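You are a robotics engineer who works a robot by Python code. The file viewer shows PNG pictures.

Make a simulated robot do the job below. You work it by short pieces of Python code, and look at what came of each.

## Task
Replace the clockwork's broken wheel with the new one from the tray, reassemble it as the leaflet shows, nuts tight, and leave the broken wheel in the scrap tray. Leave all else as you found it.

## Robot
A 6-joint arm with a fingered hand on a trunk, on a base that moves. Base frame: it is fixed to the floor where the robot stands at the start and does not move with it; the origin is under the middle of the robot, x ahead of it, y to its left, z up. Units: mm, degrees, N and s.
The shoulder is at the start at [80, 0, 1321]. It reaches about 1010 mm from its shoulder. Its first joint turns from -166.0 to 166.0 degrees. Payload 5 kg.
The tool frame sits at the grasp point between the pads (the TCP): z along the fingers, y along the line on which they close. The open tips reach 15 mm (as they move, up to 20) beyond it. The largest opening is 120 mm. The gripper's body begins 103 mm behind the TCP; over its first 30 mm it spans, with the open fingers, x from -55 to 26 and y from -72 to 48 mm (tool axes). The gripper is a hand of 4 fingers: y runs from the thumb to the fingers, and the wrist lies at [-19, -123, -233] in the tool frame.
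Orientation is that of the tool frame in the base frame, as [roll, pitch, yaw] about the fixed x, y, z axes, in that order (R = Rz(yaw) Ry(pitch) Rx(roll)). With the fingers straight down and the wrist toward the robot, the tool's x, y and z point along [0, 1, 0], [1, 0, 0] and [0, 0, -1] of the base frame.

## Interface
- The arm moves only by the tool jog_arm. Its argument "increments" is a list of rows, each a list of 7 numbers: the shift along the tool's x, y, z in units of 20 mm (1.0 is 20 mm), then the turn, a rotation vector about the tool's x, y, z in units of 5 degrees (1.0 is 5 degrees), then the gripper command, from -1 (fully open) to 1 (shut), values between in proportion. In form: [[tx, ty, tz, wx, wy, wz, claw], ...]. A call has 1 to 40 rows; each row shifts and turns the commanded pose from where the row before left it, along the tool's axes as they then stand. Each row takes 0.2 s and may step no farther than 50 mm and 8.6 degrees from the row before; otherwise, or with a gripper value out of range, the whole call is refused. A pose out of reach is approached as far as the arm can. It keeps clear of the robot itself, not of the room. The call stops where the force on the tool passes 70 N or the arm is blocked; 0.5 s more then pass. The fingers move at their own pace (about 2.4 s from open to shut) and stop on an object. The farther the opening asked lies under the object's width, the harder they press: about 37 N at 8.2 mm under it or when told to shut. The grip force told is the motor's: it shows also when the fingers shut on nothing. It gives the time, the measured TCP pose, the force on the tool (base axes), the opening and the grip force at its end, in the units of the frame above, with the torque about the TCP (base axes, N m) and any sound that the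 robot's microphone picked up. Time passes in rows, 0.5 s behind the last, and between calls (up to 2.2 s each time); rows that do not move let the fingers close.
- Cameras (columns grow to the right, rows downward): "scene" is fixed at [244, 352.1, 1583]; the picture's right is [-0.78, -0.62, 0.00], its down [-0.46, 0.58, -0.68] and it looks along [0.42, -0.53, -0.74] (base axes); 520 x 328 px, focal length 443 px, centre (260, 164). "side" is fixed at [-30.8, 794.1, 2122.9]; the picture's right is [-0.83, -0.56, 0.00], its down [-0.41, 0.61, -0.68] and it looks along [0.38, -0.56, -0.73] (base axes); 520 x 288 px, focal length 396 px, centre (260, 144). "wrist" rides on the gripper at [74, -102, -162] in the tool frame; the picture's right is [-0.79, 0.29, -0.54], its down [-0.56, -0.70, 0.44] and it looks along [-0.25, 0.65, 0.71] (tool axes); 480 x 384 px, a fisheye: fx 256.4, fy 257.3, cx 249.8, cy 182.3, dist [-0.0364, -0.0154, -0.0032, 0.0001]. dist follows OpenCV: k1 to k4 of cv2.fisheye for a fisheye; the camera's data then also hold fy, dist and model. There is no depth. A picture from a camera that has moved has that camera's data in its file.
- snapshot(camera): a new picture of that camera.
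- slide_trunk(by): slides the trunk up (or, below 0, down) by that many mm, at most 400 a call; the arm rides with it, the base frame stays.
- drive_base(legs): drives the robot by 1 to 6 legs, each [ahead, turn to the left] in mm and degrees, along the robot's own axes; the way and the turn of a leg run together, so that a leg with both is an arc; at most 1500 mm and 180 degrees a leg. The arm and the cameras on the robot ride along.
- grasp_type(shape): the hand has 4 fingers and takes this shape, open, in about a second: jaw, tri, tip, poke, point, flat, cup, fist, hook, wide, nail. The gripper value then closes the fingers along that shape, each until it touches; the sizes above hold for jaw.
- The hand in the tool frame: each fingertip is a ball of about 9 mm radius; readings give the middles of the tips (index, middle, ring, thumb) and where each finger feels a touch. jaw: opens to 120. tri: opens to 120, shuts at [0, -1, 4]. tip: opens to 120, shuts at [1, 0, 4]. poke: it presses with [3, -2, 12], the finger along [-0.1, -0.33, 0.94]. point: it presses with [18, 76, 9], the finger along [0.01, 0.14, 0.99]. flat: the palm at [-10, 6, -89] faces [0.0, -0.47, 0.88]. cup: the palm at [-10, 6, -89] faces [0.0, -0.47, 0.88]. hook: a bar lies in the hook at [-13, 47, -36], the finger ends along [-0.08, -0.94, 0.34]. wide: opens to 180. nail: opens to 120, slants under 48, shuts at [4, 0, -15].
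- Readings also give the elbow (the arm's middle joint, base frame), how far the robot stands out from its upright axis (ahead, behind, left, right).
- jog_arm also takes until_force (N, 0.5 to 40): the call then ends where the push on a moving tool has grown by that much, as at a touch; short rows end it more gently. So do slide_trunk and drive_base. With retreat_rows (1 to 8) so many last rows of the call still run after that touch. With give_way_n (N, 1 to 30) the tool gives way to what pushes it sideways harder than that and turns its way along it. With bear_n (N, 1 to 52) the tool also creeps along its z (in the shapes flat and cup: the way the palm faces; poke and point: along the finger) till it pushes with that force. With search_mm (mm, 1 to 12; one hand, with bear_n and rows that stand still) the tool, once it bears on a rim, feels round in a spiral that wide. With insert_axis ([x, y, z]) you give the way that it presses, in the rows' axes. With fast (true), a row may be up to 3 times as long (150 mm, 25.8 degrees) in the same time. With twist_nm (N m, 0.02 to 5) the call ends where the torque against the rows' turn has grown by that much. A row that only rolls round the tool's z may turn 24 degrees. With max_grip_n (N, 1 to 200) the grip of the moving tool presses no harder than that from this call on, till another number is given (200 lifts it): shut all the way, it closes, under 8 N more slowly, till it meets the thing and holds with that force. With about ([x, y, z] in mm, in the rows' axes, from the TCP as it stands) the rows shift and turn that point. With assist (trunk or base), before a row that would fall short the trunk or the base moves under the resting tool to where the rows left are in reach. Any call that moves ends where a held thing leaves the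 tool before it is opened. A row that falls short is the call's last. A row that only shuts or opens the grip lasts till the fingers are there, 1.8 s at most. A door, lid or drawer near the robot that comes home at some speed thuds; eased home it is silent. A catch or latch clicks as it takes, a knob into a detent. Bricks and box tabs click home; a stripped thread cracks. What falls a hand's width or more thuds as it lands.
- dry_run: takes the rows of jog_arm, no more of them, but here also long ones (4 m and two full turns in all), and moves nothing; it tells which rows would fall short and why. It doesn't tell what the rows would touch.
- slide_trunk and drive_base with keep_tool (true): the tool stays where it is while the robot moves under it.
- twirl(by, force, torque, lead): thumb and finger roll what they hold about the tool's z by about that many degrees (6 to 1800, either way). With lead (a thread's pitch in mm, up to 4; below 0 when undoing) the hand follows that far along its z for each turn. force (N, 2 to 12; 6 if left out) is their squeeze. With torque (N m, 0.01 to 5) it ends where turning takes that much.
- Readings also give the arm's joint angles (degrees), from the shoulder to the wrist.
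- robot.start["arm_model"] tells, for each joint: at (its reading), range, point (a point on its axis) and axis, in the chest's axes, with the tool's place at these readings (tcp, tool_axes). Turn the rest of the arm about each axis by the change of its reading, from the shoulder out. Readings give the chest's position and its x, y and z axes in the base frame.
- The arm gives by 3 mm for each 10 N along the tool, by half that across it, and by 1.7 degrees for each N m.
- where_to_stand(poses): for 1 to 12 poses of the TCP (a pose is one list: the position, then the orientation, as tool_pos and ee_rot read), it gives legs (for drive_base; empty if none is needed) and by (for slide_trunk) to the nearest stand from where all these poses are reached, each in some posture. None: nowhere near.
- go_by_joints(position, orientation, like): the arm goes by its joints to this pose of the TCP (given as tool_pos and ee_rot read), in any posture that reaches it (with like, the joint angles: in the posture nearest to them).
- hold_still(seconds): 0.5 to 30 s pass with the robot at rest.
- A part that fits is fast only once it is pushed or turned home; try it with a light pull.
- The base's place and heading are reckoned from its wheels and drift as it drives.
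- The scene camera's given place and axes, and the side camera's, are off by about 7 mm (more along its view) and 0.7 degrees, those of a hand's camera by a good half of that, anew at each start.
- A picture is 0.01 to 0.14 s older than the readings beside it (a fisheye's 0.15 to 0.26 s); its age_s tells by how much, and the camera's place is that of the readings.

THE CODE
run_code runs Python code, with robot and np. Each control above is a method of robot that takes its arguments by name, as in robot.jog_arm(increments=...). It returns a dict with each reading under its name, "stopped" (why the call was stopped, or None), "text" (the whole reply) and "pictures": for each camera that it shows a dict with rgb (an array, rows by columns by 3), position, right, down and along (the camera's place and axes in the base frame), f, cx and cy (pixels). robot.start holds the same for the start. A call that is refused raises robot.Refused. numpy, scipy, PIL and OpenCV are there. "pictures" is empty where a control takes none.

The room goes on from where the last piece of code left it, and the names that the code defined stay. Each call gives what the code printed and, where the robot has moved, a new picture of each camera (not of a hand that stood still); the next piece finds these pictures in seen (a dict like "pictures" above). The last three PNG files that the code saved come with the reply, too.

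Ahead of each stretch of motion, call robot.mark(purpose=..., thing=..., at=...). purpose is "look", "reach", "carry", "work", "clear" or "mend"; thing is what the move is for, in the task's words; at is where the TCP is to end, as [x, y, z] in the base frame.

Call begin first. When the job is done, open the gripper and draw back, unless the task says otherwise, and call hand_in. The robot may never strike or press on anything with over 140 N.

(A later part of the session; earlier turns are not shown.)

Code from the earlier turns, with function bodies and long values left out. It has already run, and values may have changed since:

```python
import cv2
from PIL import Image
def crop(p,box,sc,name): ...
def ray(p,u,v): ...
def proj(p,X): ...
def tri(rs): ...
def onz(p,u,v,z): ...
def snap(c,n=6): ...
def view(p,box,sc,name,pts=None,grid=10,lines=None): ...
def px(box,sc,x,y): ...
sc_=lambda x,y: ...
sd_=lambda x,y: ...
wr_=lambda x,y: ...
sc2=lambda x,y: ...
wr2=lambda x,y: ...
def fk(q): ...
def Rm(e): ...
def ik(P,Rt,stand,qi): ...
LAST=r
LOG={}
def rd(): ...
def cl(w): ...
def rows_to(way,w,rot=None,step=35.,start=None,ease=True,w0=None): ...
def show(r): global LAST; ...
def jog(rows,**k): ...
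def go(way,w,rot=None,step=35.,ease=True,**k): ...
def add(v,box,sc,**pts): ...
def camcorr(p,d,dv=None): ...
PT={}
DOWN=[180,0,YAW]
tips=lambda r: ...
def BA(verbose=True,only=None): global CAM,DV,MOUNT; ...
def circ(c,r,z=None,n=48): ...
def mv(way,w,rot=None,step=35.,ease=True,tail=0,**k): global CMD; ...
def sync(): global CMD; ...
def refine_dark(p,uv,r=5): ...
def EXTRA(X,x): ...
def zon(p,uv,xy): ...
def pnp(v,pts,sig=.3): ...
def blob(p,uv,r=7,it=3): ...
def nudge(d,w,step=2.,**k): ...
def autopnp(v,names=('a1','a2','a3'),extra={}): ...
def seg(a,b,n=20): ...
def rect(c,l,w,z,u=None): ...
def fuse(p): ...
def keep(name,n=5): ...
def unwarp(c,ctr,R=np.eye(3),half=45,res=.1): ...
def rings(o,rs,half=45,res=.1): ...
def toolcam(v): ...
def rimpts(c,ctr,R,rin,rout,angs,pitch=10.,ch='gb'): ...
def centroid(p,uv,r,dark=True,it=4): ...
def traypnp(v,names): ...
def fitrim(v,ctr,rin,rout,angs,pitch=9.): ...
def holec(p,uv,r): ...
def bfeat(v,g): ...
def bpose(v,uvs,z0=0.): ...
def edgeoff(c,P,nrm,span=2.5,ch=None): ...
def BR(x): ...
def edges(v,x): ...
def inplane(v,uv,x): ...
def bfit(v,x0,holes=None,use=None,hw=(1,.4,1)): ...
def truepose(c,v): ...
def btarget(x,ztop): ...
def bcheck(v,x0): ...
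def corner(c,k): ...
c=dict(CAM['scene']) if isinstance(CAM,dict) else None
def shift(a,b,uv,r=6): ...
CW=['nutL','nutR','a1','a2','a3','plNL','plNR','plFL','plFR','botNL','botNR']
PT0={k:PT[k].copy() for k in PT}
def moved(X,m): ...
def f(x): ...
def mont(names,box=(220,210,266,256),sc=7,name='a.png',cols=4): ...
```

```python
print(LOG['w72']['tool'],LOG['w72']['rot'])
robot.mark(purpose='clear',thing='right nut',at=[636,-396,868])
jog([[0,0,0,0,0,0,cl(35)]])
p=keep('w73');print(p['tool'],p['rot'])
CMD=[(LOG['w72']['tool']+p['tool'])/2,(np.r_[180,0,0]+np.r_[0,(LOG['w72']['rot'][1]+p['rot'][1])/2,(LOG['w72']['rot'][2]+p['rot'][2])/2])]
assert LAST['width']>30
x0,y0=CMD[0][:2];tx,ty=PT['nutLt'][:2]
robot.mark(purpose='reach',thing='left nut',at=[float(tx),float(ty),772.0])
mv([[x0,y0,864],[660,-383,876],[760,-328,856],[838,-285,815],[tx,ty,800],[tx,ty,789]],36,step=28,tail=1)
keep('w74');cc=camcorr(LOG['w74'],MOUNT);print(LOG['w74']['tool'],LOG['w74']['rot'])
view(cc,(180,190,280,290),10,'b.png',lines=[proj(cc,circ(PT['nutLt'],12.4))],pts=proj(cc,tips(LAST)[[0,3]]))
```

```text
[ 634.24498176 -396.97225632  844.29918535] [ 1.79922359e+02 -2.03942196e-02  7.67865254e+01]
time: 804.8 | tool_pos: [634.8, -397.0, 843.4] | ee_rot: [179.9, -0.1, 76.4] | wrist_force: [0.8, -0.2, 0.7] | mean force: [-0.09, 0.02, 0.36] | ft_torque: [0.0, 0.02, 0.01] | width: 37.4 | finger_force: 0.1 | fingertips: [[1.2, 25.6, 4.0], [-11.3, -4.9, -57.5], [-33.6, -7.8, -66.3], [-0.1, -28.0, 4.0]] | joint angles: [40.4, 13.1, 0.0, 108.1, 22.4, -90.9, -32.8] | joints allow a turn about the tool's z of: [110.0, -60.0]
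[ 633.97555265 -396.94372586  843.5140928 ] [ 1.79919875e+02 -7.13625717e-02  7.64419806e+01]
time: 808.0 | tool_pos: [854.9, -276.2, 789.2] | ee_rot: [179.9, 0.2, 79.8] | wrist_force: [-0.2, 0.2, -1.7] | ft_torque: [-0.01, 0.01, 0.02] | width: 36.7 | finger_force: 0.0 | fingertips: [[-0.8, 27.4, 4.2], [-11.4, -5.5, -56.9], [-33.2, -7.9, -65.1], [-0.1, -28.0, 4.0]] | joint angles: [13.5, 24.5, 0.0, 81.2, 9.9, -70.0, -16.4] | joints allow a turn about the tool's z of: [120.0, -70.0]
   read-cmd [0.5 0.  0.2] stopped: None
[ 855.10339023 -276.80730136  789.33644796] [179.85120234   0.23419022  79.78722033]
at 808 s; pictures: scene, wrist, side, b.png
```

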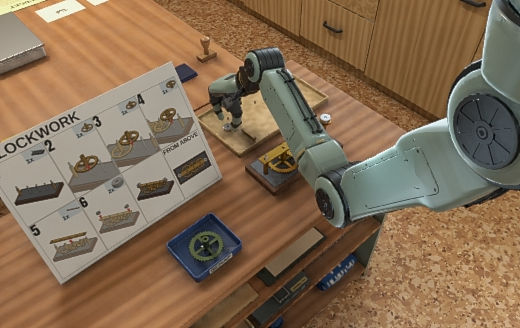

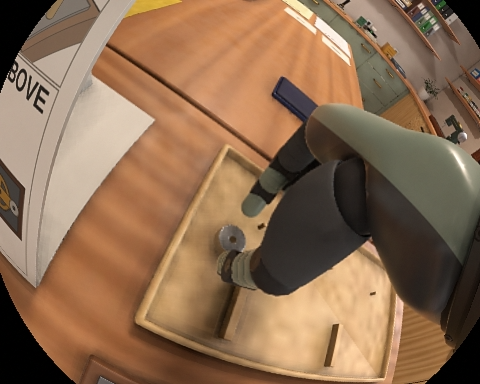

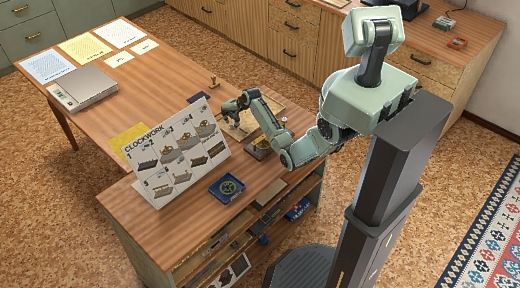

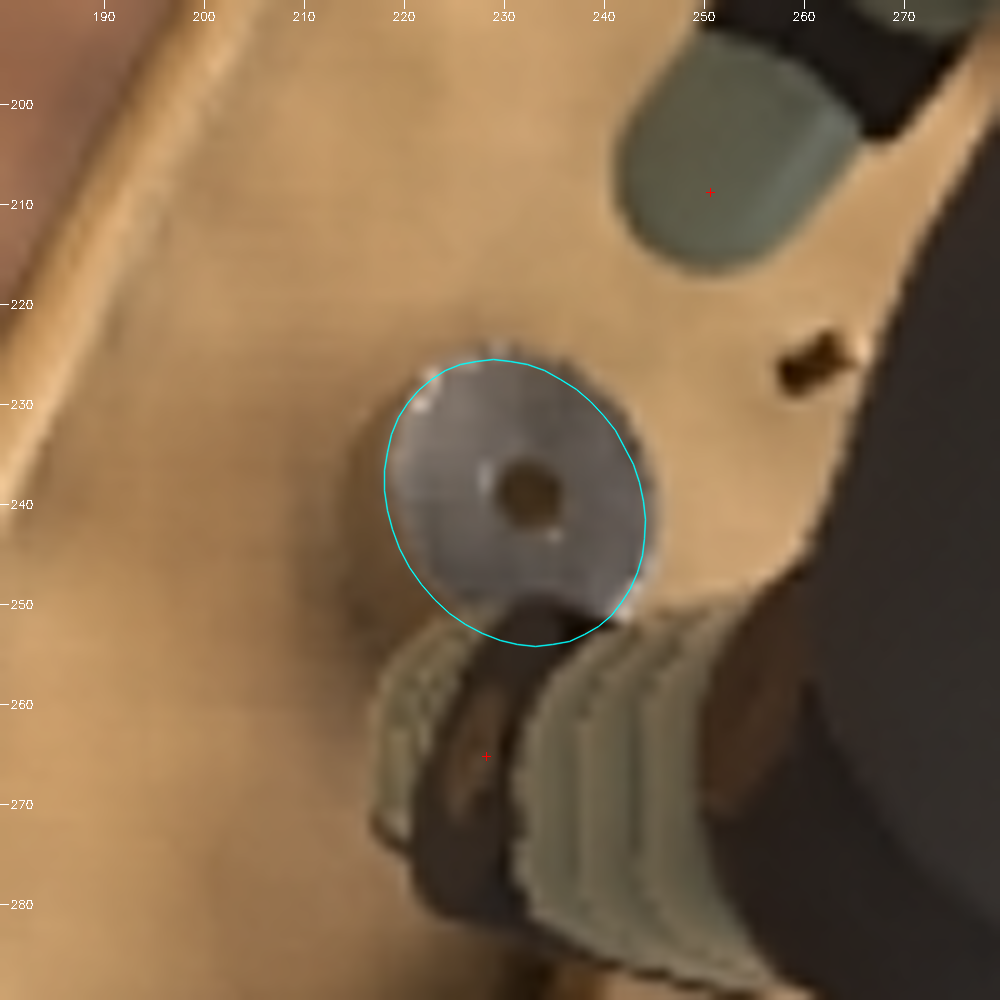

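```python
X=onz(cc,232.3,238.9,771.8);print(X.round(2),LOG['w74']['tool'].round(2))
CMD=[LOG['w74']['tool'].copy(),np.array([179.9,0.15,79.85])]
g=X[:2]-(Rm(DOWN)@np.array([0,0.2,0]))[:2]
mv([g[0],g[1],777],34,step=3.5,ease=False)
mv([g[0],g[1],768],34,step=.9,ease=False,until_force=1.8)
keep('w75');cc=camcorr(LOG['w75'],MOUNT);print(LOG['w75']['tool'],LOG['w75']['rot'])
view(cc,(200,195,280,275),12,'b.png',lines=[proj(cc,circ(X,12.4))],pts=proj(cc,tips(LAST)[[0,3]]))
```

```text
[ 855.37 -276.94  771.8 ] [ 855.1  -276.81  789.34]
time: 809.2 | tool_pos: [855.3, -277.5, 776.7] | ee_rot: [-179.6, 0.0, 79.9] | wrist_force: [0.1, 0.7, 0.0] | ft_torque: [0.0, -0.01, 0.01] | width: 36.0 | finger_force: 0.1 | fingertips: [[1.4, 26.1, 4.7], [-11.2, -5.7, -55.0], [-32.7, -8.6, -64.9], [0.2, -26.3, 2.3]] | joint angles: [13.7, 24.5, 0.0, 79.3, 10.3, -68.7, -16.8] | joints allow a turn about the tool's z of: [110.0, -70.0]
   read-cmd [ 0.1 -0.6 -0.3] stopped: None
time: 811.5 | tool_pos: [853.6, -276.4, 772.0] | ee_rot: [-179.9, -0.2, 79.9] | wrist_force: [-0.6, 0.7, 2.3] | ft_torque: [0.0, -0.01, 0.02] | width: 34.0 | finger_force: 0.0 | fingertips: [[0.6, 25.8, 5.3], [-11.2, -5.7, -55.0], [-32.7, -8.6, -64.9], [0.2, -26.3, 2.3]] | touch: [[4.7, 28.3, 15.8], -, -, -] | joint angles: [13.7, 24.4, 0.0, 78.6, 10.5, -67.5, -17.0] | joints allow a turn about the tool's z of: [110.0, -70.0] | stopped in row 9: the force on the tool changed by as much as was asked; the commanded pose now lies on the row's line, as far along as the tool got
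   read-cmd [0. 0. 0.] stopped: stopped in row 9: the force on the tool changed by as much as was asked; the commanded pose now lies on the row's line, as far along as the tool got
[ 854.44716444 -276.41754447  772.19248558] [-1.79936705e+02 -1.56597283e-01  7.99068799e+01]
at 811 s; pictures: scene, wrist, side, b.png
```

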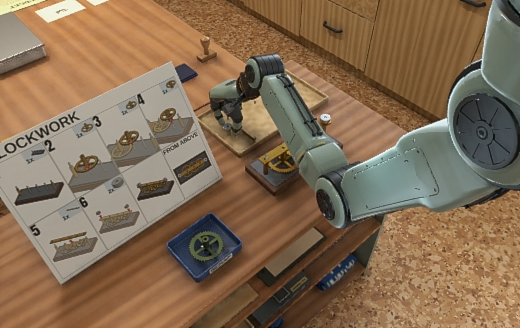

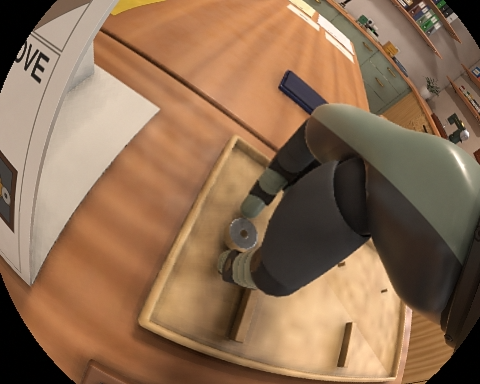

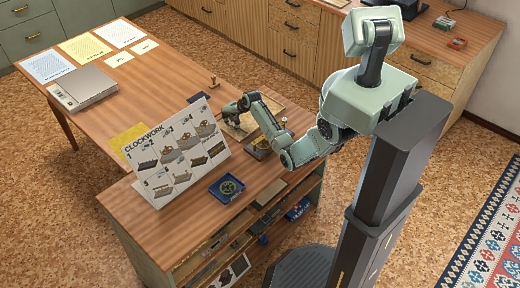

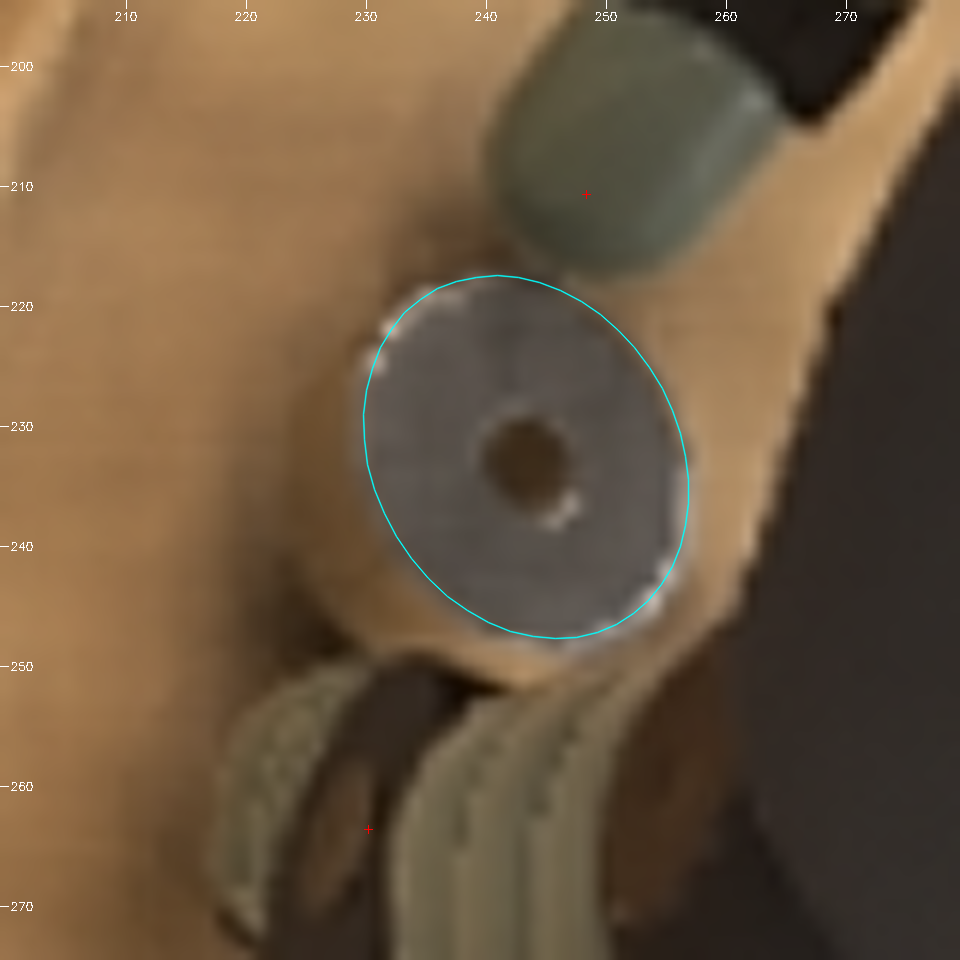

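```python
def cwobs(v,names=('a1','a2','a3')):
    p=camcorr(LOG[v],MOUNT);o={}
    for k in names:
        uv=proj(p,PT[k])[0];dist=np.linalg.norm(PT[k]-p['position']);o[k]=blob(p,uv,r=4*256/dist+2.8,it=6)
    return o
for v in('w70','w71','w72','w73'):
    cq=autopnp(v)
    print('  nutLt pred',proj(cq,PT['nutLt']).round(1),centroid(cq,proj(cq,PT['nutLt'])[0],r=6.5*256/np.linalg.norm(PT['nutLt']-cq['position'])).round(1))
stL=lambda z:np.r_[PT['nutL'][:2],z]
view(cq,(20,80,120,180),9,'a.png',pts=proj(cq,[stL(828.3),stL(840.5),PT['a1']]))
c13=camcorr(LOG['w13'],MOUNT);view(c13,(0,0,480,384),2,'b.png',pts=proj(c13,np.array([PT0[k] for k in CW])),grid=20)
sc=snap('scene',6);c['rgb']=sc['rgb'];view(c,(235,100,350,200),8,'c.png',pts=proj(c,np.array([PT[k] for k in CW])))
```

```text
pnp w70 dv [ 1.34 -1.38 -0.44 -0.03 -0.01 -0.33] true [ 635.8 -400.4  844.3] res [[0.7, 0.2], [0.2, 0.3], [-0.4, -0.3]]
  nutLt pred [[267.5 118.9]] [266.1 116.7]
pnp w71 dv [ 0.41 -1.94  0.08 -0.07  0.    0.07] true [ 632.8 -398.   843.6] res [[-0.3, 0.0], [0.0, 0.2], [0.5, -0.0]]
  nutLt pred [[270.4 119.5]] [270.9 119.7]
pnp w72 dv [-0.39 -0.63 -0.45 -0.09  0.02  0.11] true [ 633.9 -397.6  843.9] res [[-0.1, 0.2], [0.2, 0.1], [-0.0, -0.2]]
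  nutLt pred [[164.6  74.4]] [164.8  74. ]
pnp w73 dv [ 0.09 -0.52 -0.02 -0.06  0.01  0.07] true [ 634.1 -397.5  843.5] res [[-0.1, 0.2], [0.1, -0.1], [0.1, -0.2]]
  nutLt pred [[163.6  74.3]] [163.5  74. ]
at 811 s; pictures: a.png, b.png, c.png
```

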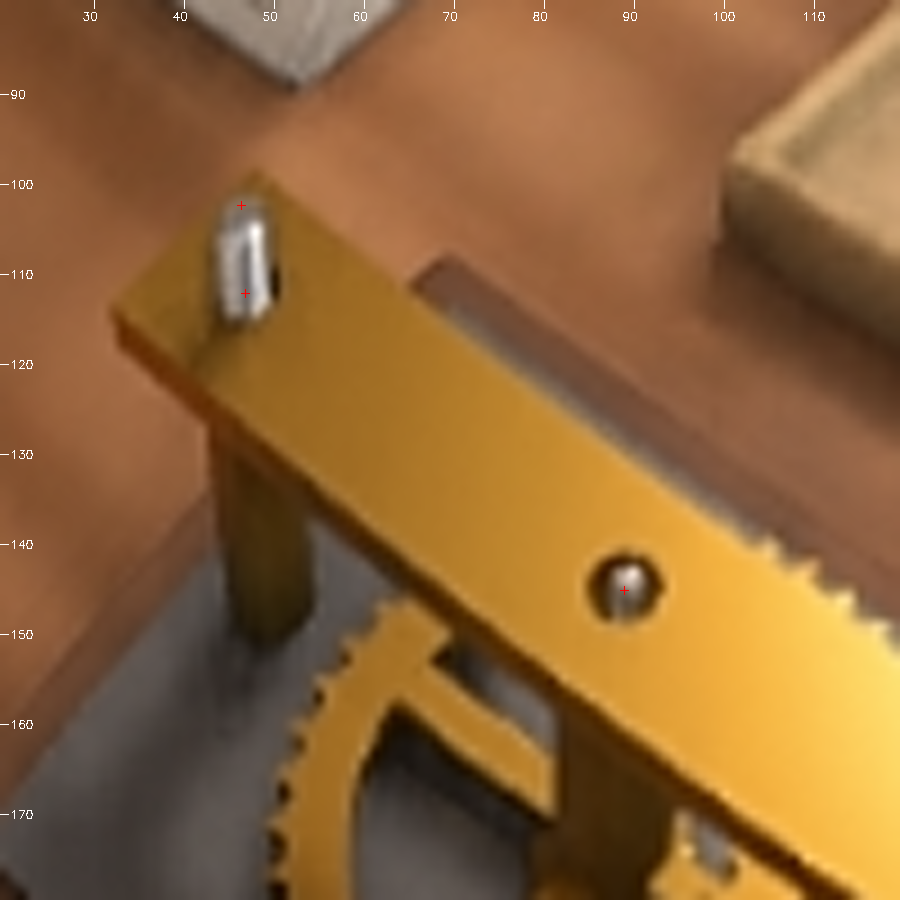

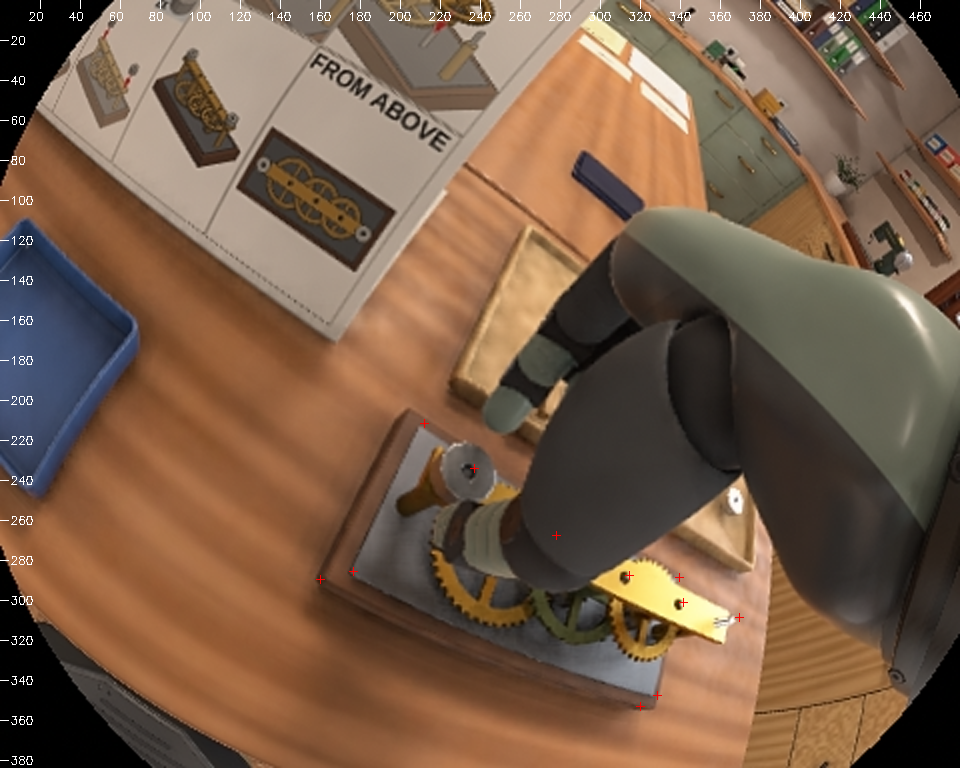

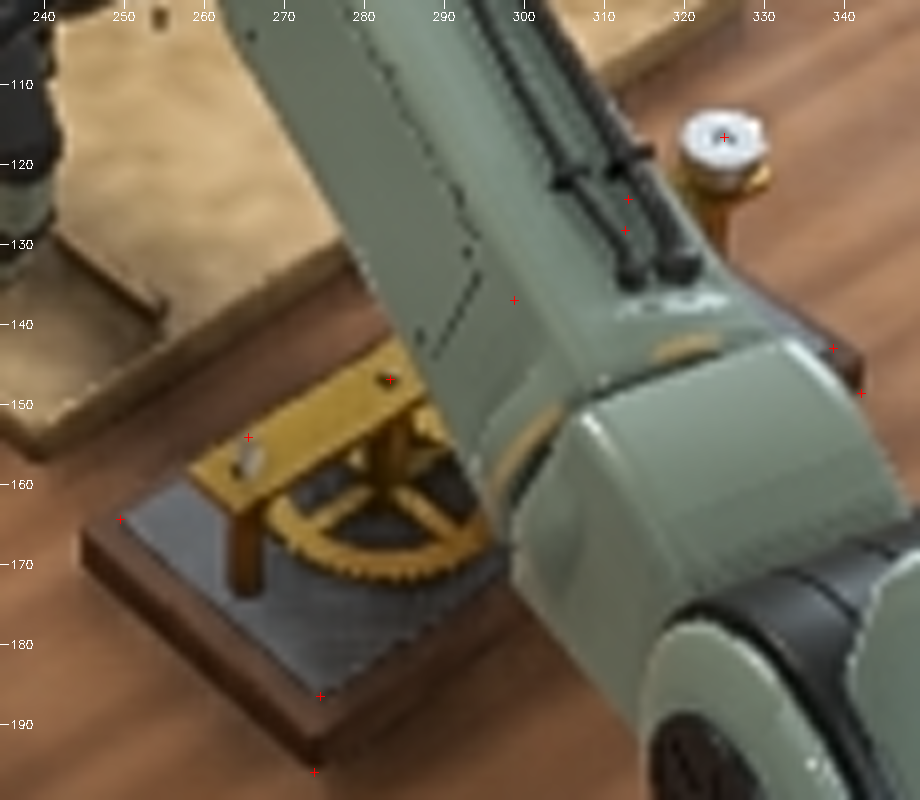

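```python
c15=camcorr(LOG['w19'],MOUNT);view(c15,(0,0,480,384),2,'b.png',pts=proj(c15,np.array([PT0[k] for k in CW])),grid=20)
```

```text
at 811 s; pictures: b.png
```

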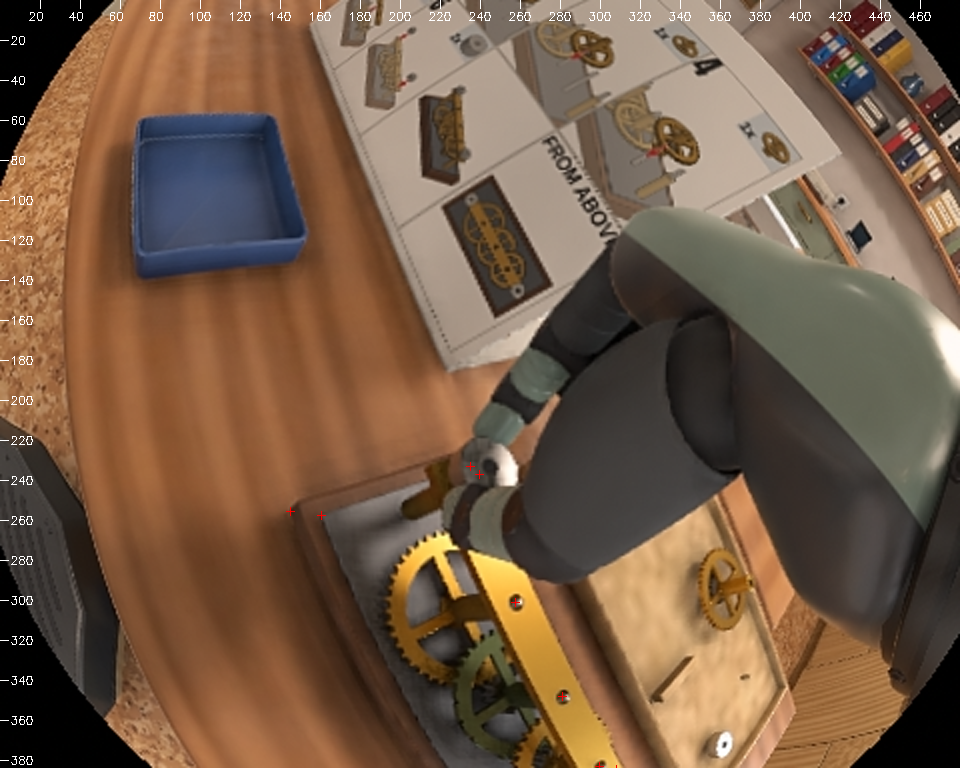

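```python
robot.mark(purpose="work",thing="left nut",at=[854.5,-276.5,772.3])
jog([[0,0,0,0,0,0,1]]*2,max_grip_n=7)
keep('w76');print(LOG['w76']['tool'],LOG['w76']['rot'])
CMD=[(LOG['w75']['tool']+LOG['w76']['tool'])/2,np.array([180,-0.1,79.9])]
YL=[180,0,115]
if LAST['finger_force']>5 and abs(LAST['fingertips'][0][1]-LAST['fingertips'][3][1])>33:
    sx,sy=PT['nutL'][:2]-(Rm(YL)@np.array([0,0.6,0]))[:2]
    robot.mark(purpose="carry",thing="left nut",at=[float(sx),float(sy),848.0])
    x0,y0=CMD[0][:2]
    mv([[x0,y0,792],[838,-272,822],[765,-245,860],[686,-211,874],[sx,sy,870],[sx,sy,861]],0,rot=YL,step=22,tail=1)
    keep('w77');cc=autopnp('w77');print(LOG['w77']['tool'],LOG['w77']['rot'])
    view(cc,(140,190,320,384),5,'b.png',lines=[proj(cc,circ(PT['nutL'],3,z)) for z in(828.3,840)],pts=proj(cc,np.array([PT[k] for k in('a1','a2','a3','plNL','plFL')])))
    a=[unwarp(toolcam(v),[0,0,.3],half=20,res=.05) for v in('w75','w76','w77')]
    Image.fromarray(np.concatenate([rings(x,[3.2,12.4],20,.05)[100:700,100:700] for x in a],1)).save('a.png')
```

```text
time: 812.8 | tool_pos: [853.8, -276.4, 772.0] | ee_rot: [-179.9, -0.2, 79.9] | wrist_force: [1.8, -0.5, 0.9] | mean force: [0.42, -0.12, 1.84] | ft_torque: [0.0, -0.04, -0.01] | width: 20.4 | finger_force: 6.8 | fingertips: [[2.6, 16.8, 4.4], [-10.7, -5.5, -60.0], [-32.7, -8.3, -70.1], [-0.5, -21.3, 3.3]] | touch: [[3.2, 13.3, 7.6], -, -, [-0.2, -12.7, 2.8]] | joint angles: [13.7, 24.4, 0.0, 78.6, 10.5, -67.5, -16.9] | joints allow a turn about the tool's z of: [110.0, -70.0]
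[ 854.64394401 -276.41914486  772.19165823] [-1.79937242e+02 -1.57981459e-01  7.99034363e+01]
time: 816.0 | tool_pos: [670.0, -206.9, 860.7] | ee_rot: [-179.8, -0.1, 115.2] | wrist_force: [-0.4, 0.4, -0.8] | ft_torque: [0.03, -0.01, 0.04] | width: 19.1 | finger_force: 7.0 | fingertips: [[2.6, 16.8, 4.4], [-11.6, -4.3, -69.3], [-33.1, -5.1, -76.8], [0.3, -21.9, 2.8]] | touch: [[1.5, 10.2, 5.4], -, -, [0.0, -14.4, 3.5]] | joint angles: [24.2, 9.7, 0.0, 116.3, 33.1, -104.1, -47.2] | joints allow a turn about the tool's z of: [110.0, -20.0]
   read-cmd [-1.1 -2.1 -0.3] stopped: None
pnp w77 dv [-0.53 -0.26 -0.22  0.02  0.01 -0.03] true [ 669.9 -207.   860.7] res [[-0.0, 0.1], [0.0, 0.0], [-0.1, -0.0]]
[ 670.45149206 -206.7842308   860.94701198] [-1.79891889e+02 -1.10170941e-01  1.15191493e+02]
at 816 s; pictures: scene, wrist, side, b.png, a.png
```

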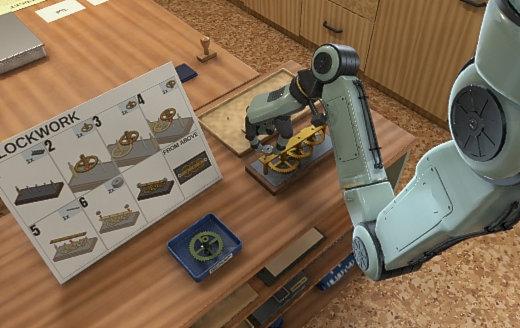

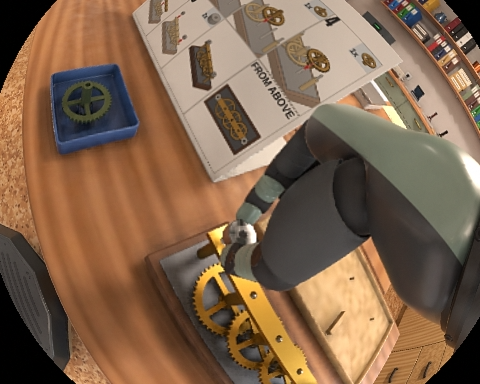

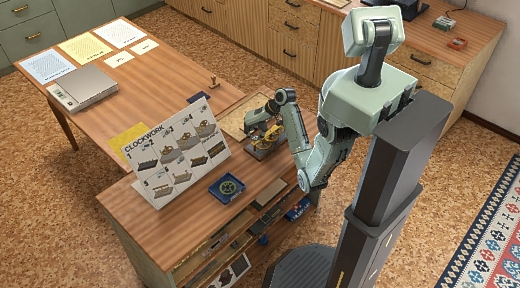

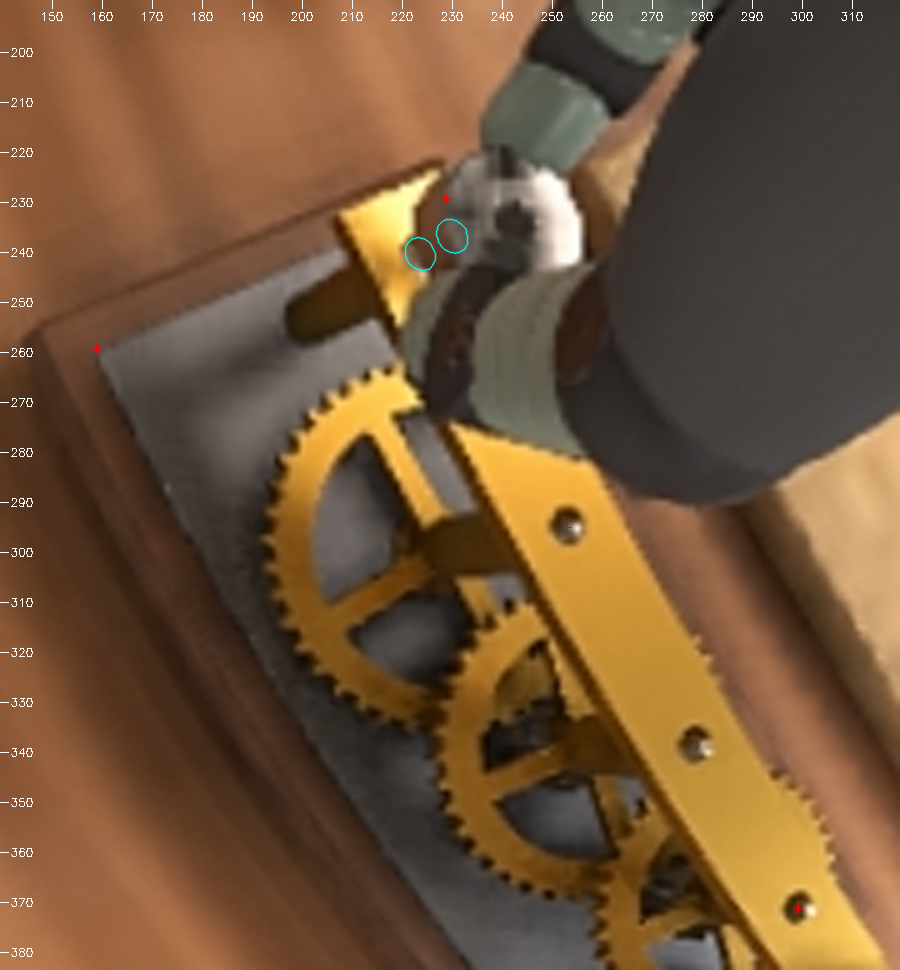

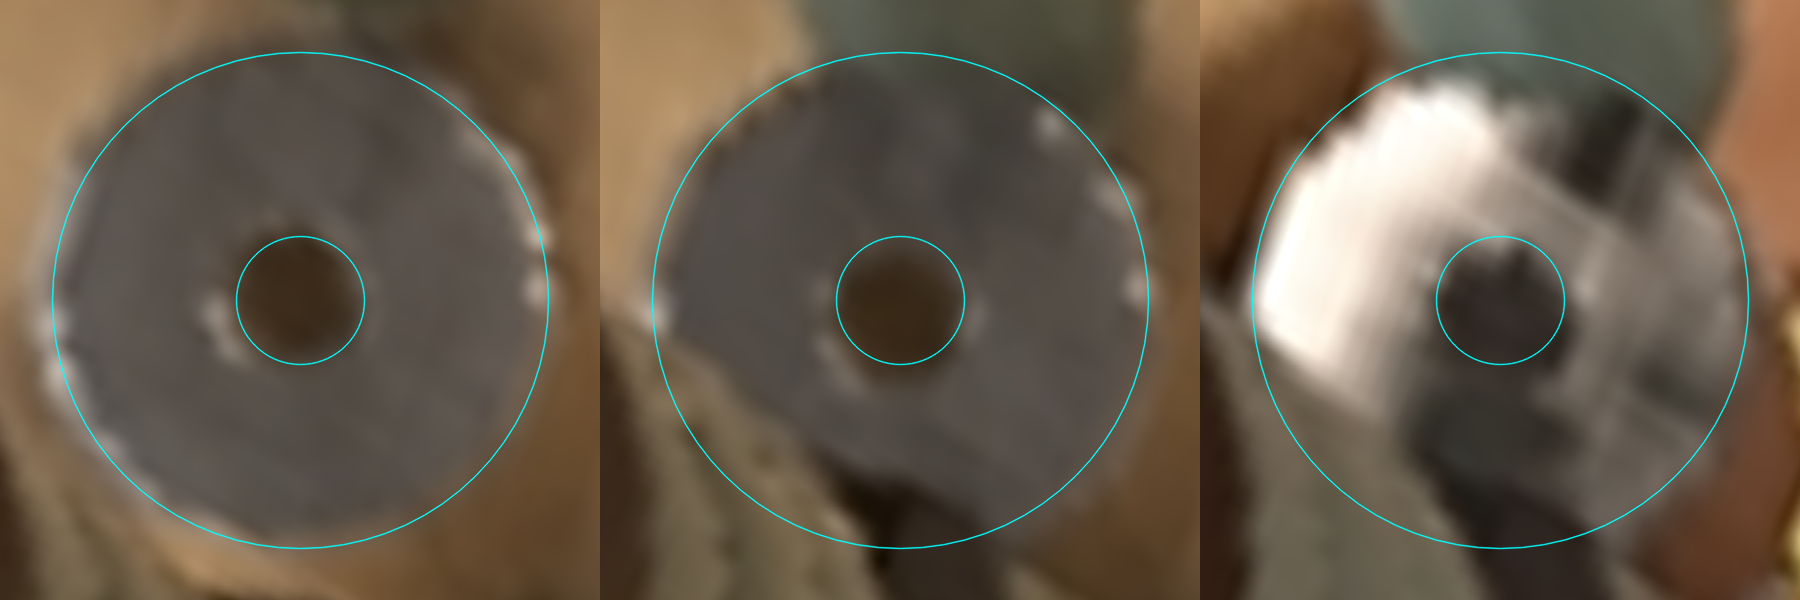

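```python
mv(CMD[0]+np.array([2.2,1.6,-4.0]),0,rot=YL,step=1.3,ease=False,tail=1,until_force=2)
keep('w78');cc=autopnp('w78');print(LOG['w78']['tool'],LOG['w78']['rot'])
view(cc,(190,200,280,290),10,'b.png',lines=[proj(cc,circ(PT['nutL'],3,z)) for z in(828.3,840)]+[proj(cc,circ(PT['nutL'],5.5,776.3))])
a=[unwarp(toolcam(v),[0,0,.3],half=20,res=.05) for v in('w77','w78')]
Image.fromarray(np.concatenate([rings(x,[3.2,12.4],20,.05)[100:700,100:700] for x in a],1)).save('a.png')
```

```text
time: 817.1 | tool_pos: [673.1, -204.9, 855.8] | ee_rot: [-179.8, -0.2, 115.1] | wrist_force: [0.2, -0.6, -0.5] | ft_torque: [0.0, 0.01, 0.01] | width: 19.1 | finger_force: 7.1 | fingertips: [[2.6, 16.8, 4.4], [-11.6, -4.3, -69.3], [-33.1, -5.1, -76.8], [0.3, -21.9, 2.8]] | touch: [[1.9, 10.6, 5.3], -, -, [-0.4, -14.5, 3.0]] | joint angles: [23.7, 9.5, 0.0, 115.6, 32.7, -103.1, -47.3] | joints allow a turn about the tool's z of: [110.0, -20.0]
   read-cmd [-0.2 -1.7 -1.2] stopped: None
pnp w78 dv [-0.4  -0.36 -0.11 -0.01  0.01 -0.  ] true [ 672.8 -205.2  855.7] res [[-0.1, 0.2], [0.0, -0.1]]
[ 673.19146728 -204.8641511   855.84301048] [-179.83749161   -0.20592093  115.10304899]
at 817 s; pictures: scene, wrist, side, b.png, a.png
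```

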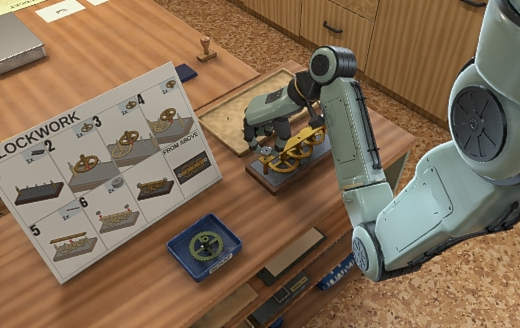

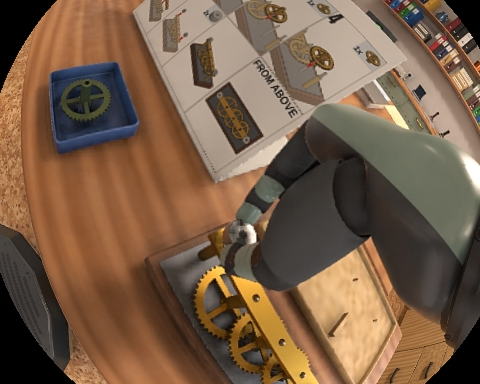

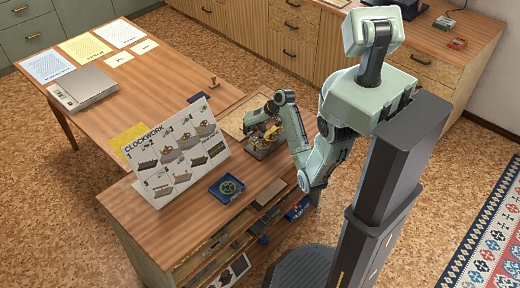

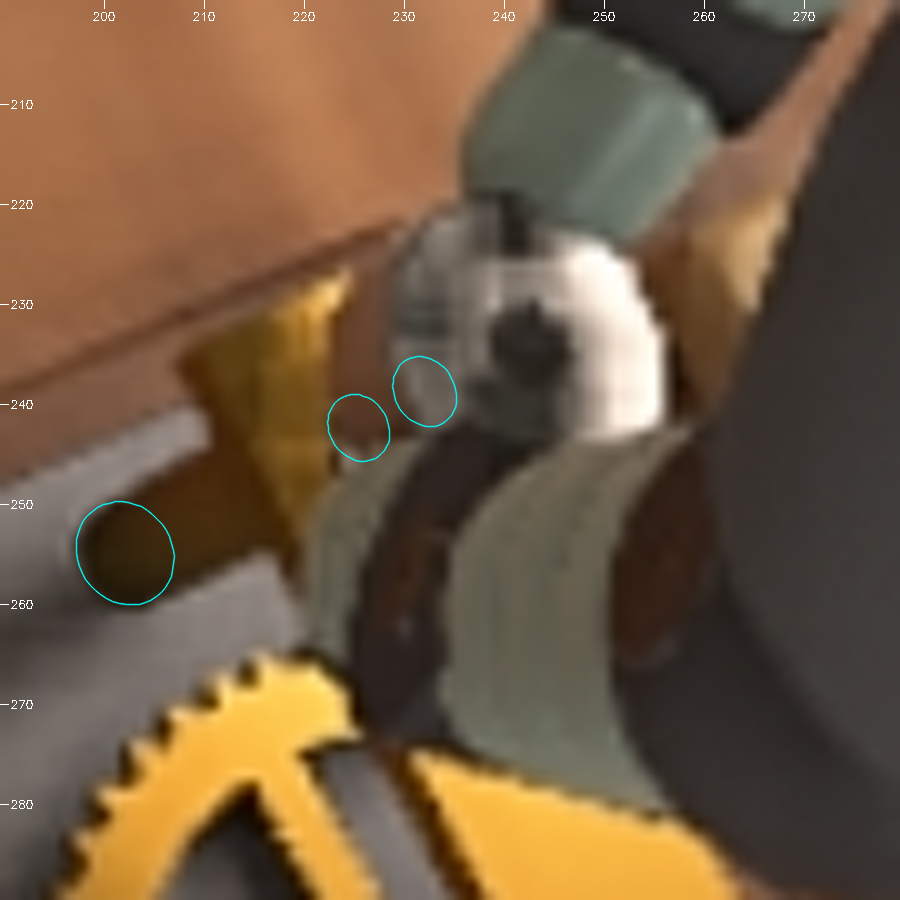

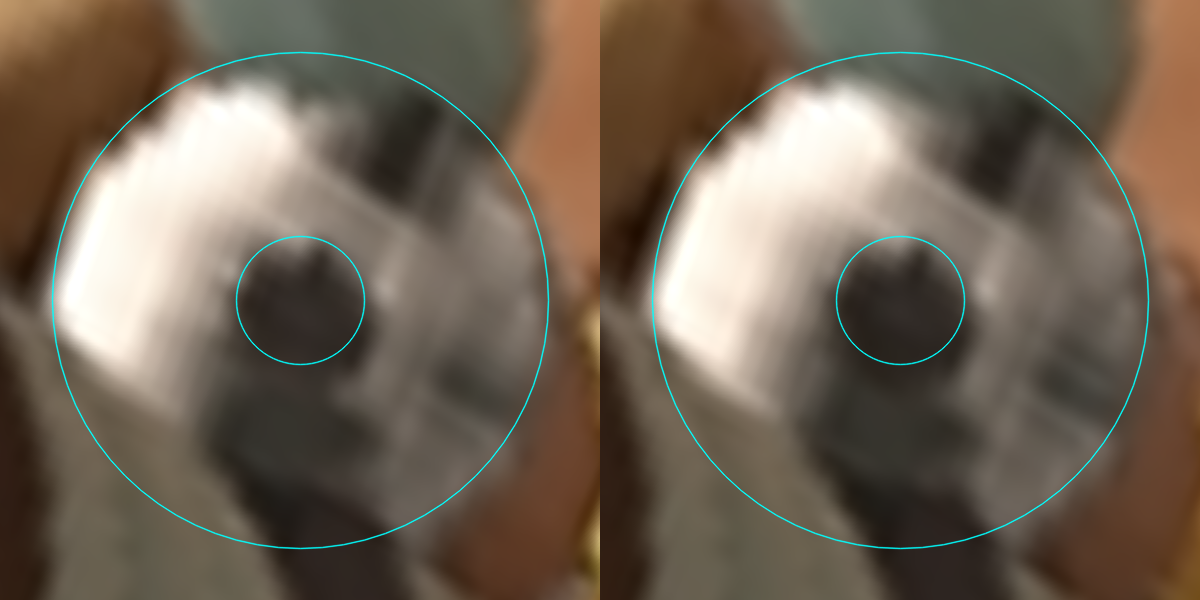

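```python
p1=CMD[0]+np.array([-0.2,0.6,-0.8])
mv([p1,np.r_[p1[:2],844]],0,rot=YL,step=.9,ease=False,until_force=2.5)
keep('w79');cc=autopnp('w79');print(LOG['w79']['tool'],LOG['w79']['rot'])
view(cc,(190,200,280,290),10,'b.png',lines=[proj(cc,circ(PT['nutL'],r_,cc['true'][2]-.3)) for r_ in(3.2,12.4)]+[proj(cc,circ(PT['nutL'],5.5,776.3))])
```

```text
time: 820.2 | tool_pos: [673.1, -203.7, 845.4] | ee_rot: [-179.8, -0.2, 115.1] | wrist_force: [-0.9, -1.6, -1.1] | ft_torque: [0.0, 0.02, 0.01] | width: 18.6 | finger_force: 6.7 | fingertips: [[2.2, 15.9, 5.2], [-11.6, -4.3, -69.3], [-33.1, -5.1, -76.8], [0.3, -21.9, 2.8]] | touch: [[2.1, 10.4, 4.4], -, -, [-1.0, -14.4, 3.1]] | joint angles: [23.5, 8.8, 0.0, 114.6, 32.4, -101.6, -48.1] | joints allow a turn about the tool's z of: [120.0, -30.0] | stopped in row 13: the force on the tool changed by as much as was asked; the commanded pose now lies on the row's line, as far along as the tool got
   read-cmd [0. 0. 0.] stopped: stopped in row 13: the force on the tool changed by as much as was asked; the commanded pose now lies on the row's line, as far along as the tool got
pnp w79 dv [-0.01 -0.15 -0.03 -0.   -0.    0.01] true [ 673.5 -204.   845.5] res [[0.0, 0.1], [0.0, -0.1]]
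[ 673.48119738 -203.87079342  845.47807506] [-1.79797871e+02 -1.63362269e-01  1.15079457e+02]
at 820 s; pictures: scene, wrist, side, b.png
```

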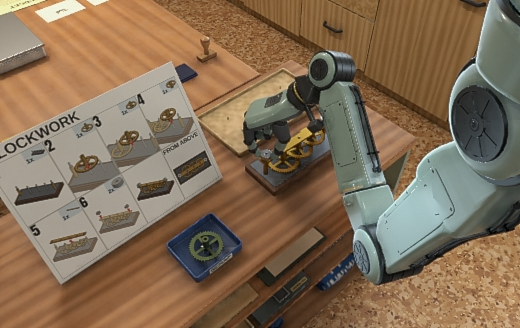

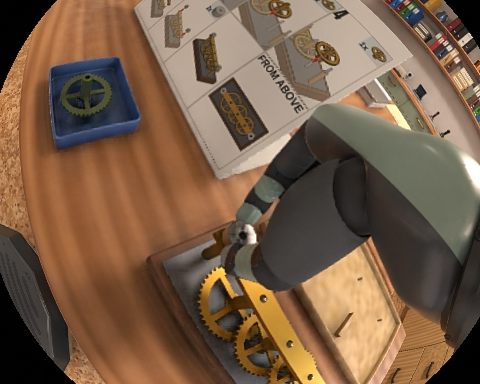

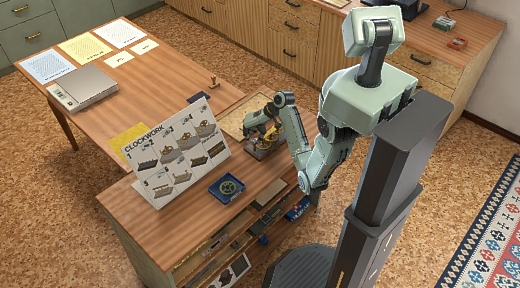

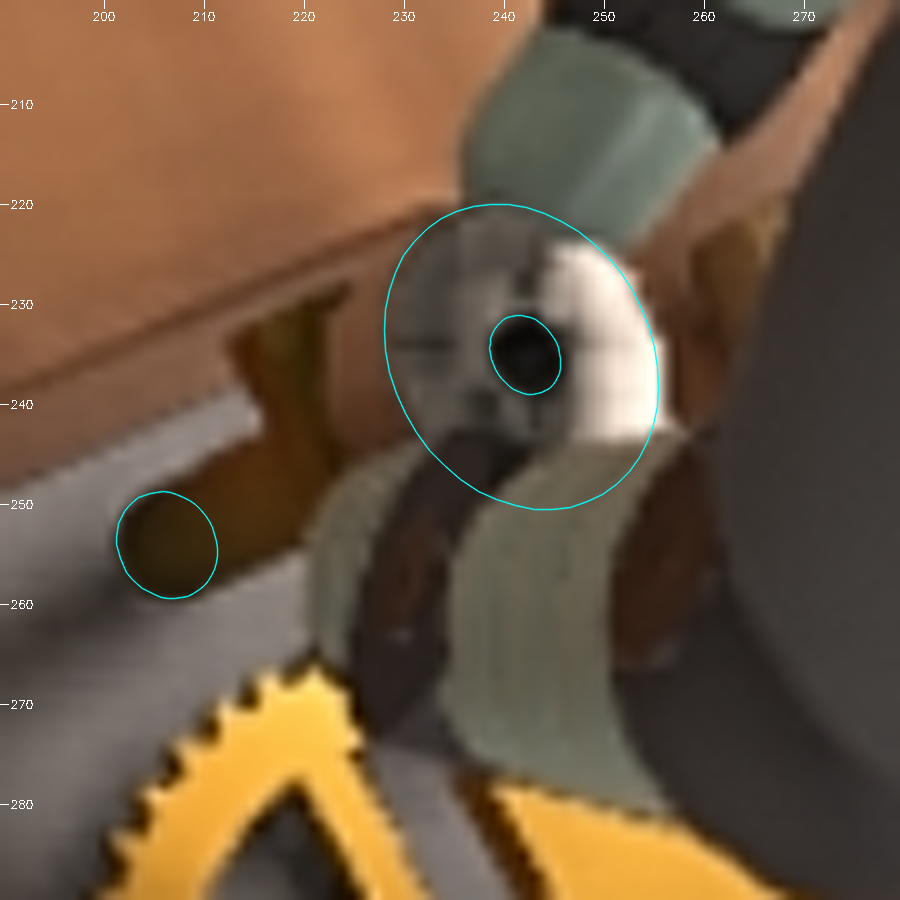

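```python
robot.mark(purpose="work",thing="left nut",at=[672.3,-204.6,843.0])
jog([[0,-0.012,0,0,0,1.0,1]]*3+[[0,0,0,0,0,1.0,1]]*7,bear_n=3,about=[0.2,-1.1,0])
keep('w80');cc=autopnp('w80',names=('a2','a3'),extra={'plNL':corner(camcorr(LOG['w80'],MOUNT),'plNL')});print(LOG['w80']['tool'],LOG['w80']['rot'])
view(cc,(190,200,280,290),10,'b.png',lines=[proj(cc,circ(PT['nutL'],r_,cc['true'][2]-.3)) for r_ in(3.2,12.4)]+[proj(cc,circ(PT['nutL'],5.5,776.3))])
view(cc,(140,190,400,384),4,'a.png',pts=proj(cc,np.array([PT[k] for k in('a1','a2','a3','plNL','plFL','nutR')])))
```

```text
time: 822.9 | tool_pos: [673.3, -206.0, 846.1] | ee_rot: [180.0, -0.2, 65.0] | wrist_force: [-1.0, -2.5, -0.2] | ft_torque: [-0.03, -0.06, 0.04] | width: 21.6 | finger_force: 6.8 | fingertips: [[2.7, 16.6, 5.0], [-11.0, -2.7, -69.1], [-33.1, -5.1, -76.8], [0.1, -20.5, 3.1]] | touch: [[1.6, 9.9, 5.7], -, -, [0.0, -14.2, 3.4]] | joint angles: [11.2, 0.0, 0.0, 125.1, -0.6, -88.2, 1.2] | joints allow a turn about the tool's z of: [70.0, -80.0]
pnp w80 dv [ 0.23  0.28 -0.38  0.14 -0.04 -0.07] true [ 673.9 -205.2  845. ] res [[0.6, -0.6], [-1.4, 0.7], [-0.0, -0.0]]
[ 673.65850649 -205.52867315  845.39091186] [179.99321106  -0.18541618  65.02737037]
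at 823 s; pictures: scene, wrist, side, b.png, a.png
```

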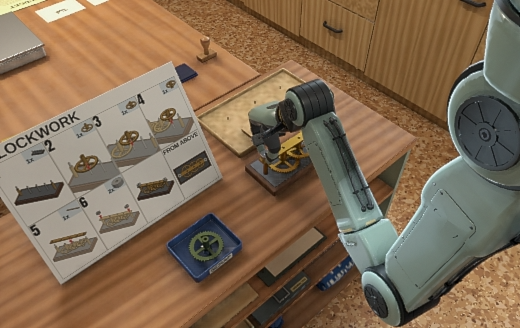

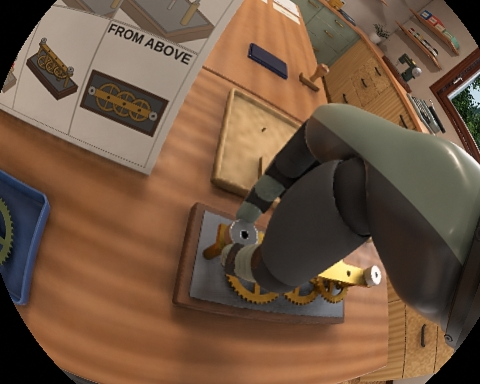

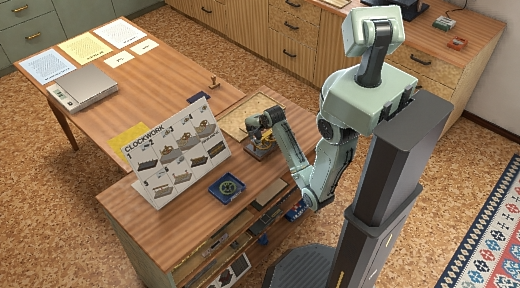

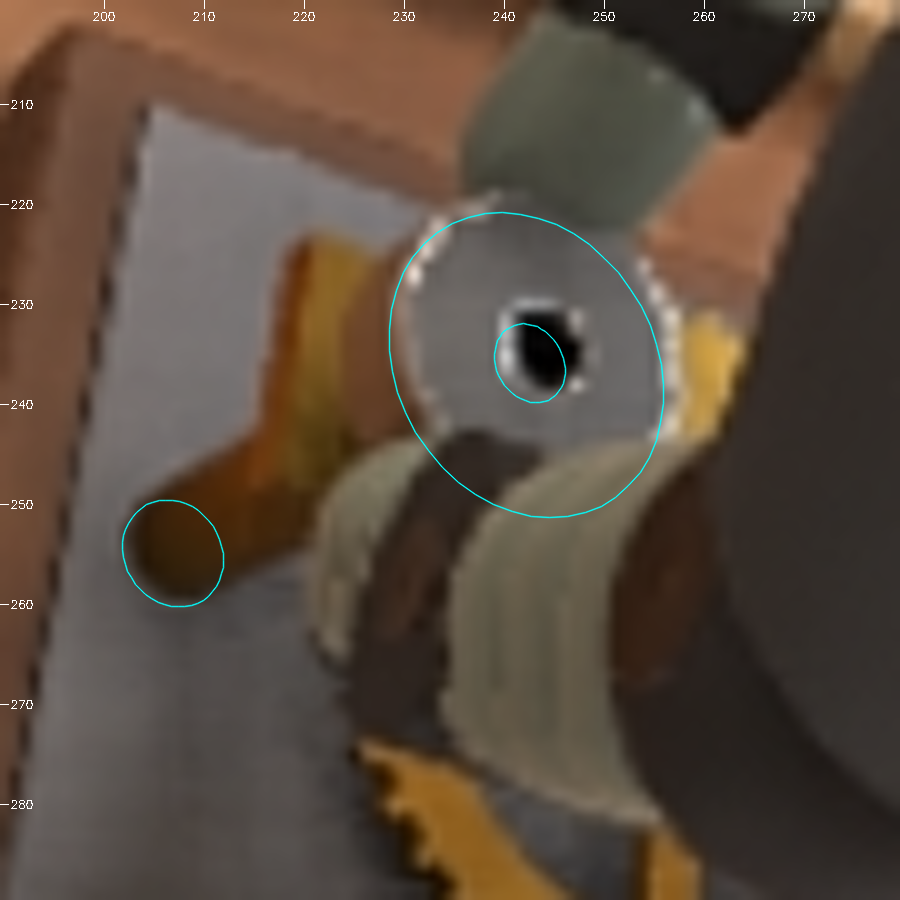

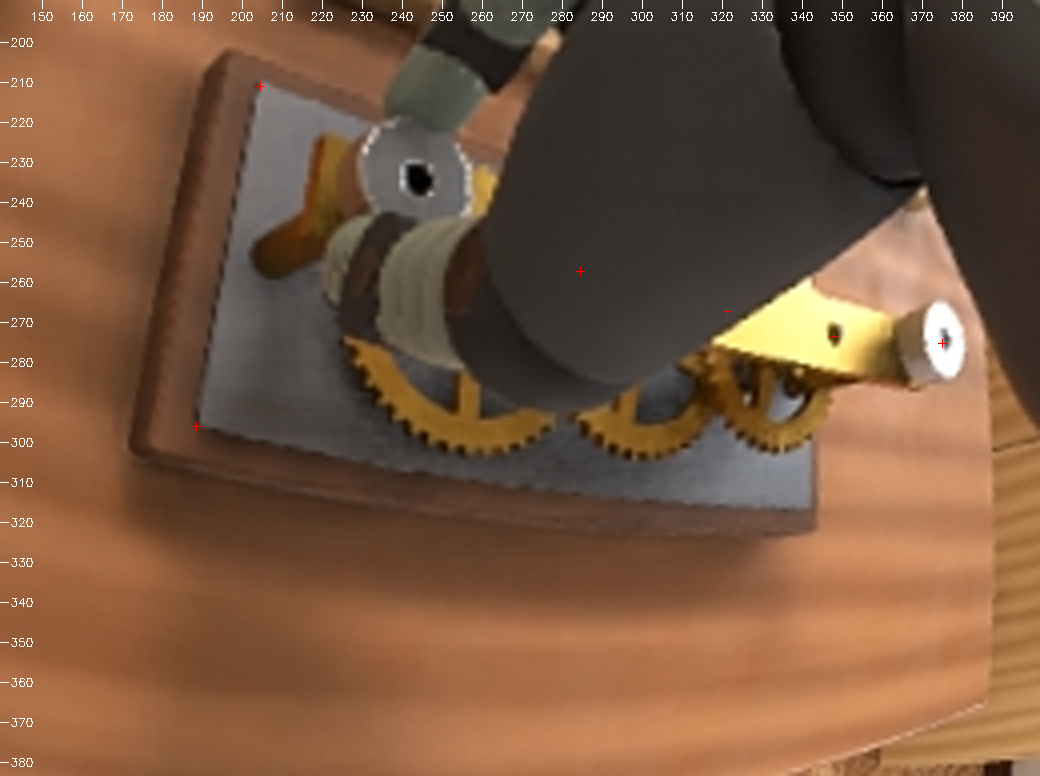

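```python
def leftpnp(v):
    p=camcorr(LOG[v],MOUNT);ex={};nm=[]
    def hidden(uv):
        # rough outline of the thumb and hand in the wrist picture
        poly=np.array([[218,240],[240,198],[300,110],[480,100],[480,340],[440,340],[365,240],[310,290],[285,300],[255,290],[218,278]],np.int32)
        return cv2.pointPolygonTest(poly,(float(uv[0]),float(uv[1])),True)>-6
    for k in('a1','a2','a3'):
        if not hidden(proj(p,PT[k])[0]): nm.append(k)
    for k in('plNL','plFL'):
        if not hidden(proj(p,PT[k])[0]): ex[k]=corner(p,k)
    print(nm,list(ex));return autopnp(v,names=nm,extra=ex)
def nutfit(v):
    """centre of the nut's top face from its hole"""
    p=LOG[v];return centroid(p,(243.5,233.5),r=6.3,it=8)
cc=leftpnp('w80');uv=nutfit('w80');print(uv,zon(cc,uv,PT['nutL'][:2]))
q=toolcam('w80');print([onz(q,*uv,z).round(2) for z in(0,-1,-2)])
print('stud in tool',(Rm(LOG['w80']['rot']).T@(np.r_[PT['nutL'][:2],847]-cc['true'])).round(2))
```

```text
['a3'] ['plNL', 'plFL']
pnp w80 dv [ 0.04 -0.41 -2.2   0.11 -0.05 -0.15] true [ 673.7 -205.9  843.2] res [[-0.6, 0.1], [-0.1, -0.3], [0.5, 0.4]]
[244.25227872 234.41968406] (np.float64(846.3862360552694), np.float64(0.20848947281698615))
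[array([-1.17, -0.57,  0.  ]), array([-0.74, -1.19, -1.  ]), array([-0.31, -1.81, -2.  ])]
stud in tool [ 0.37 -2.43 -3.81]
at 823 s; pictures: none, as the robot has not moved
```

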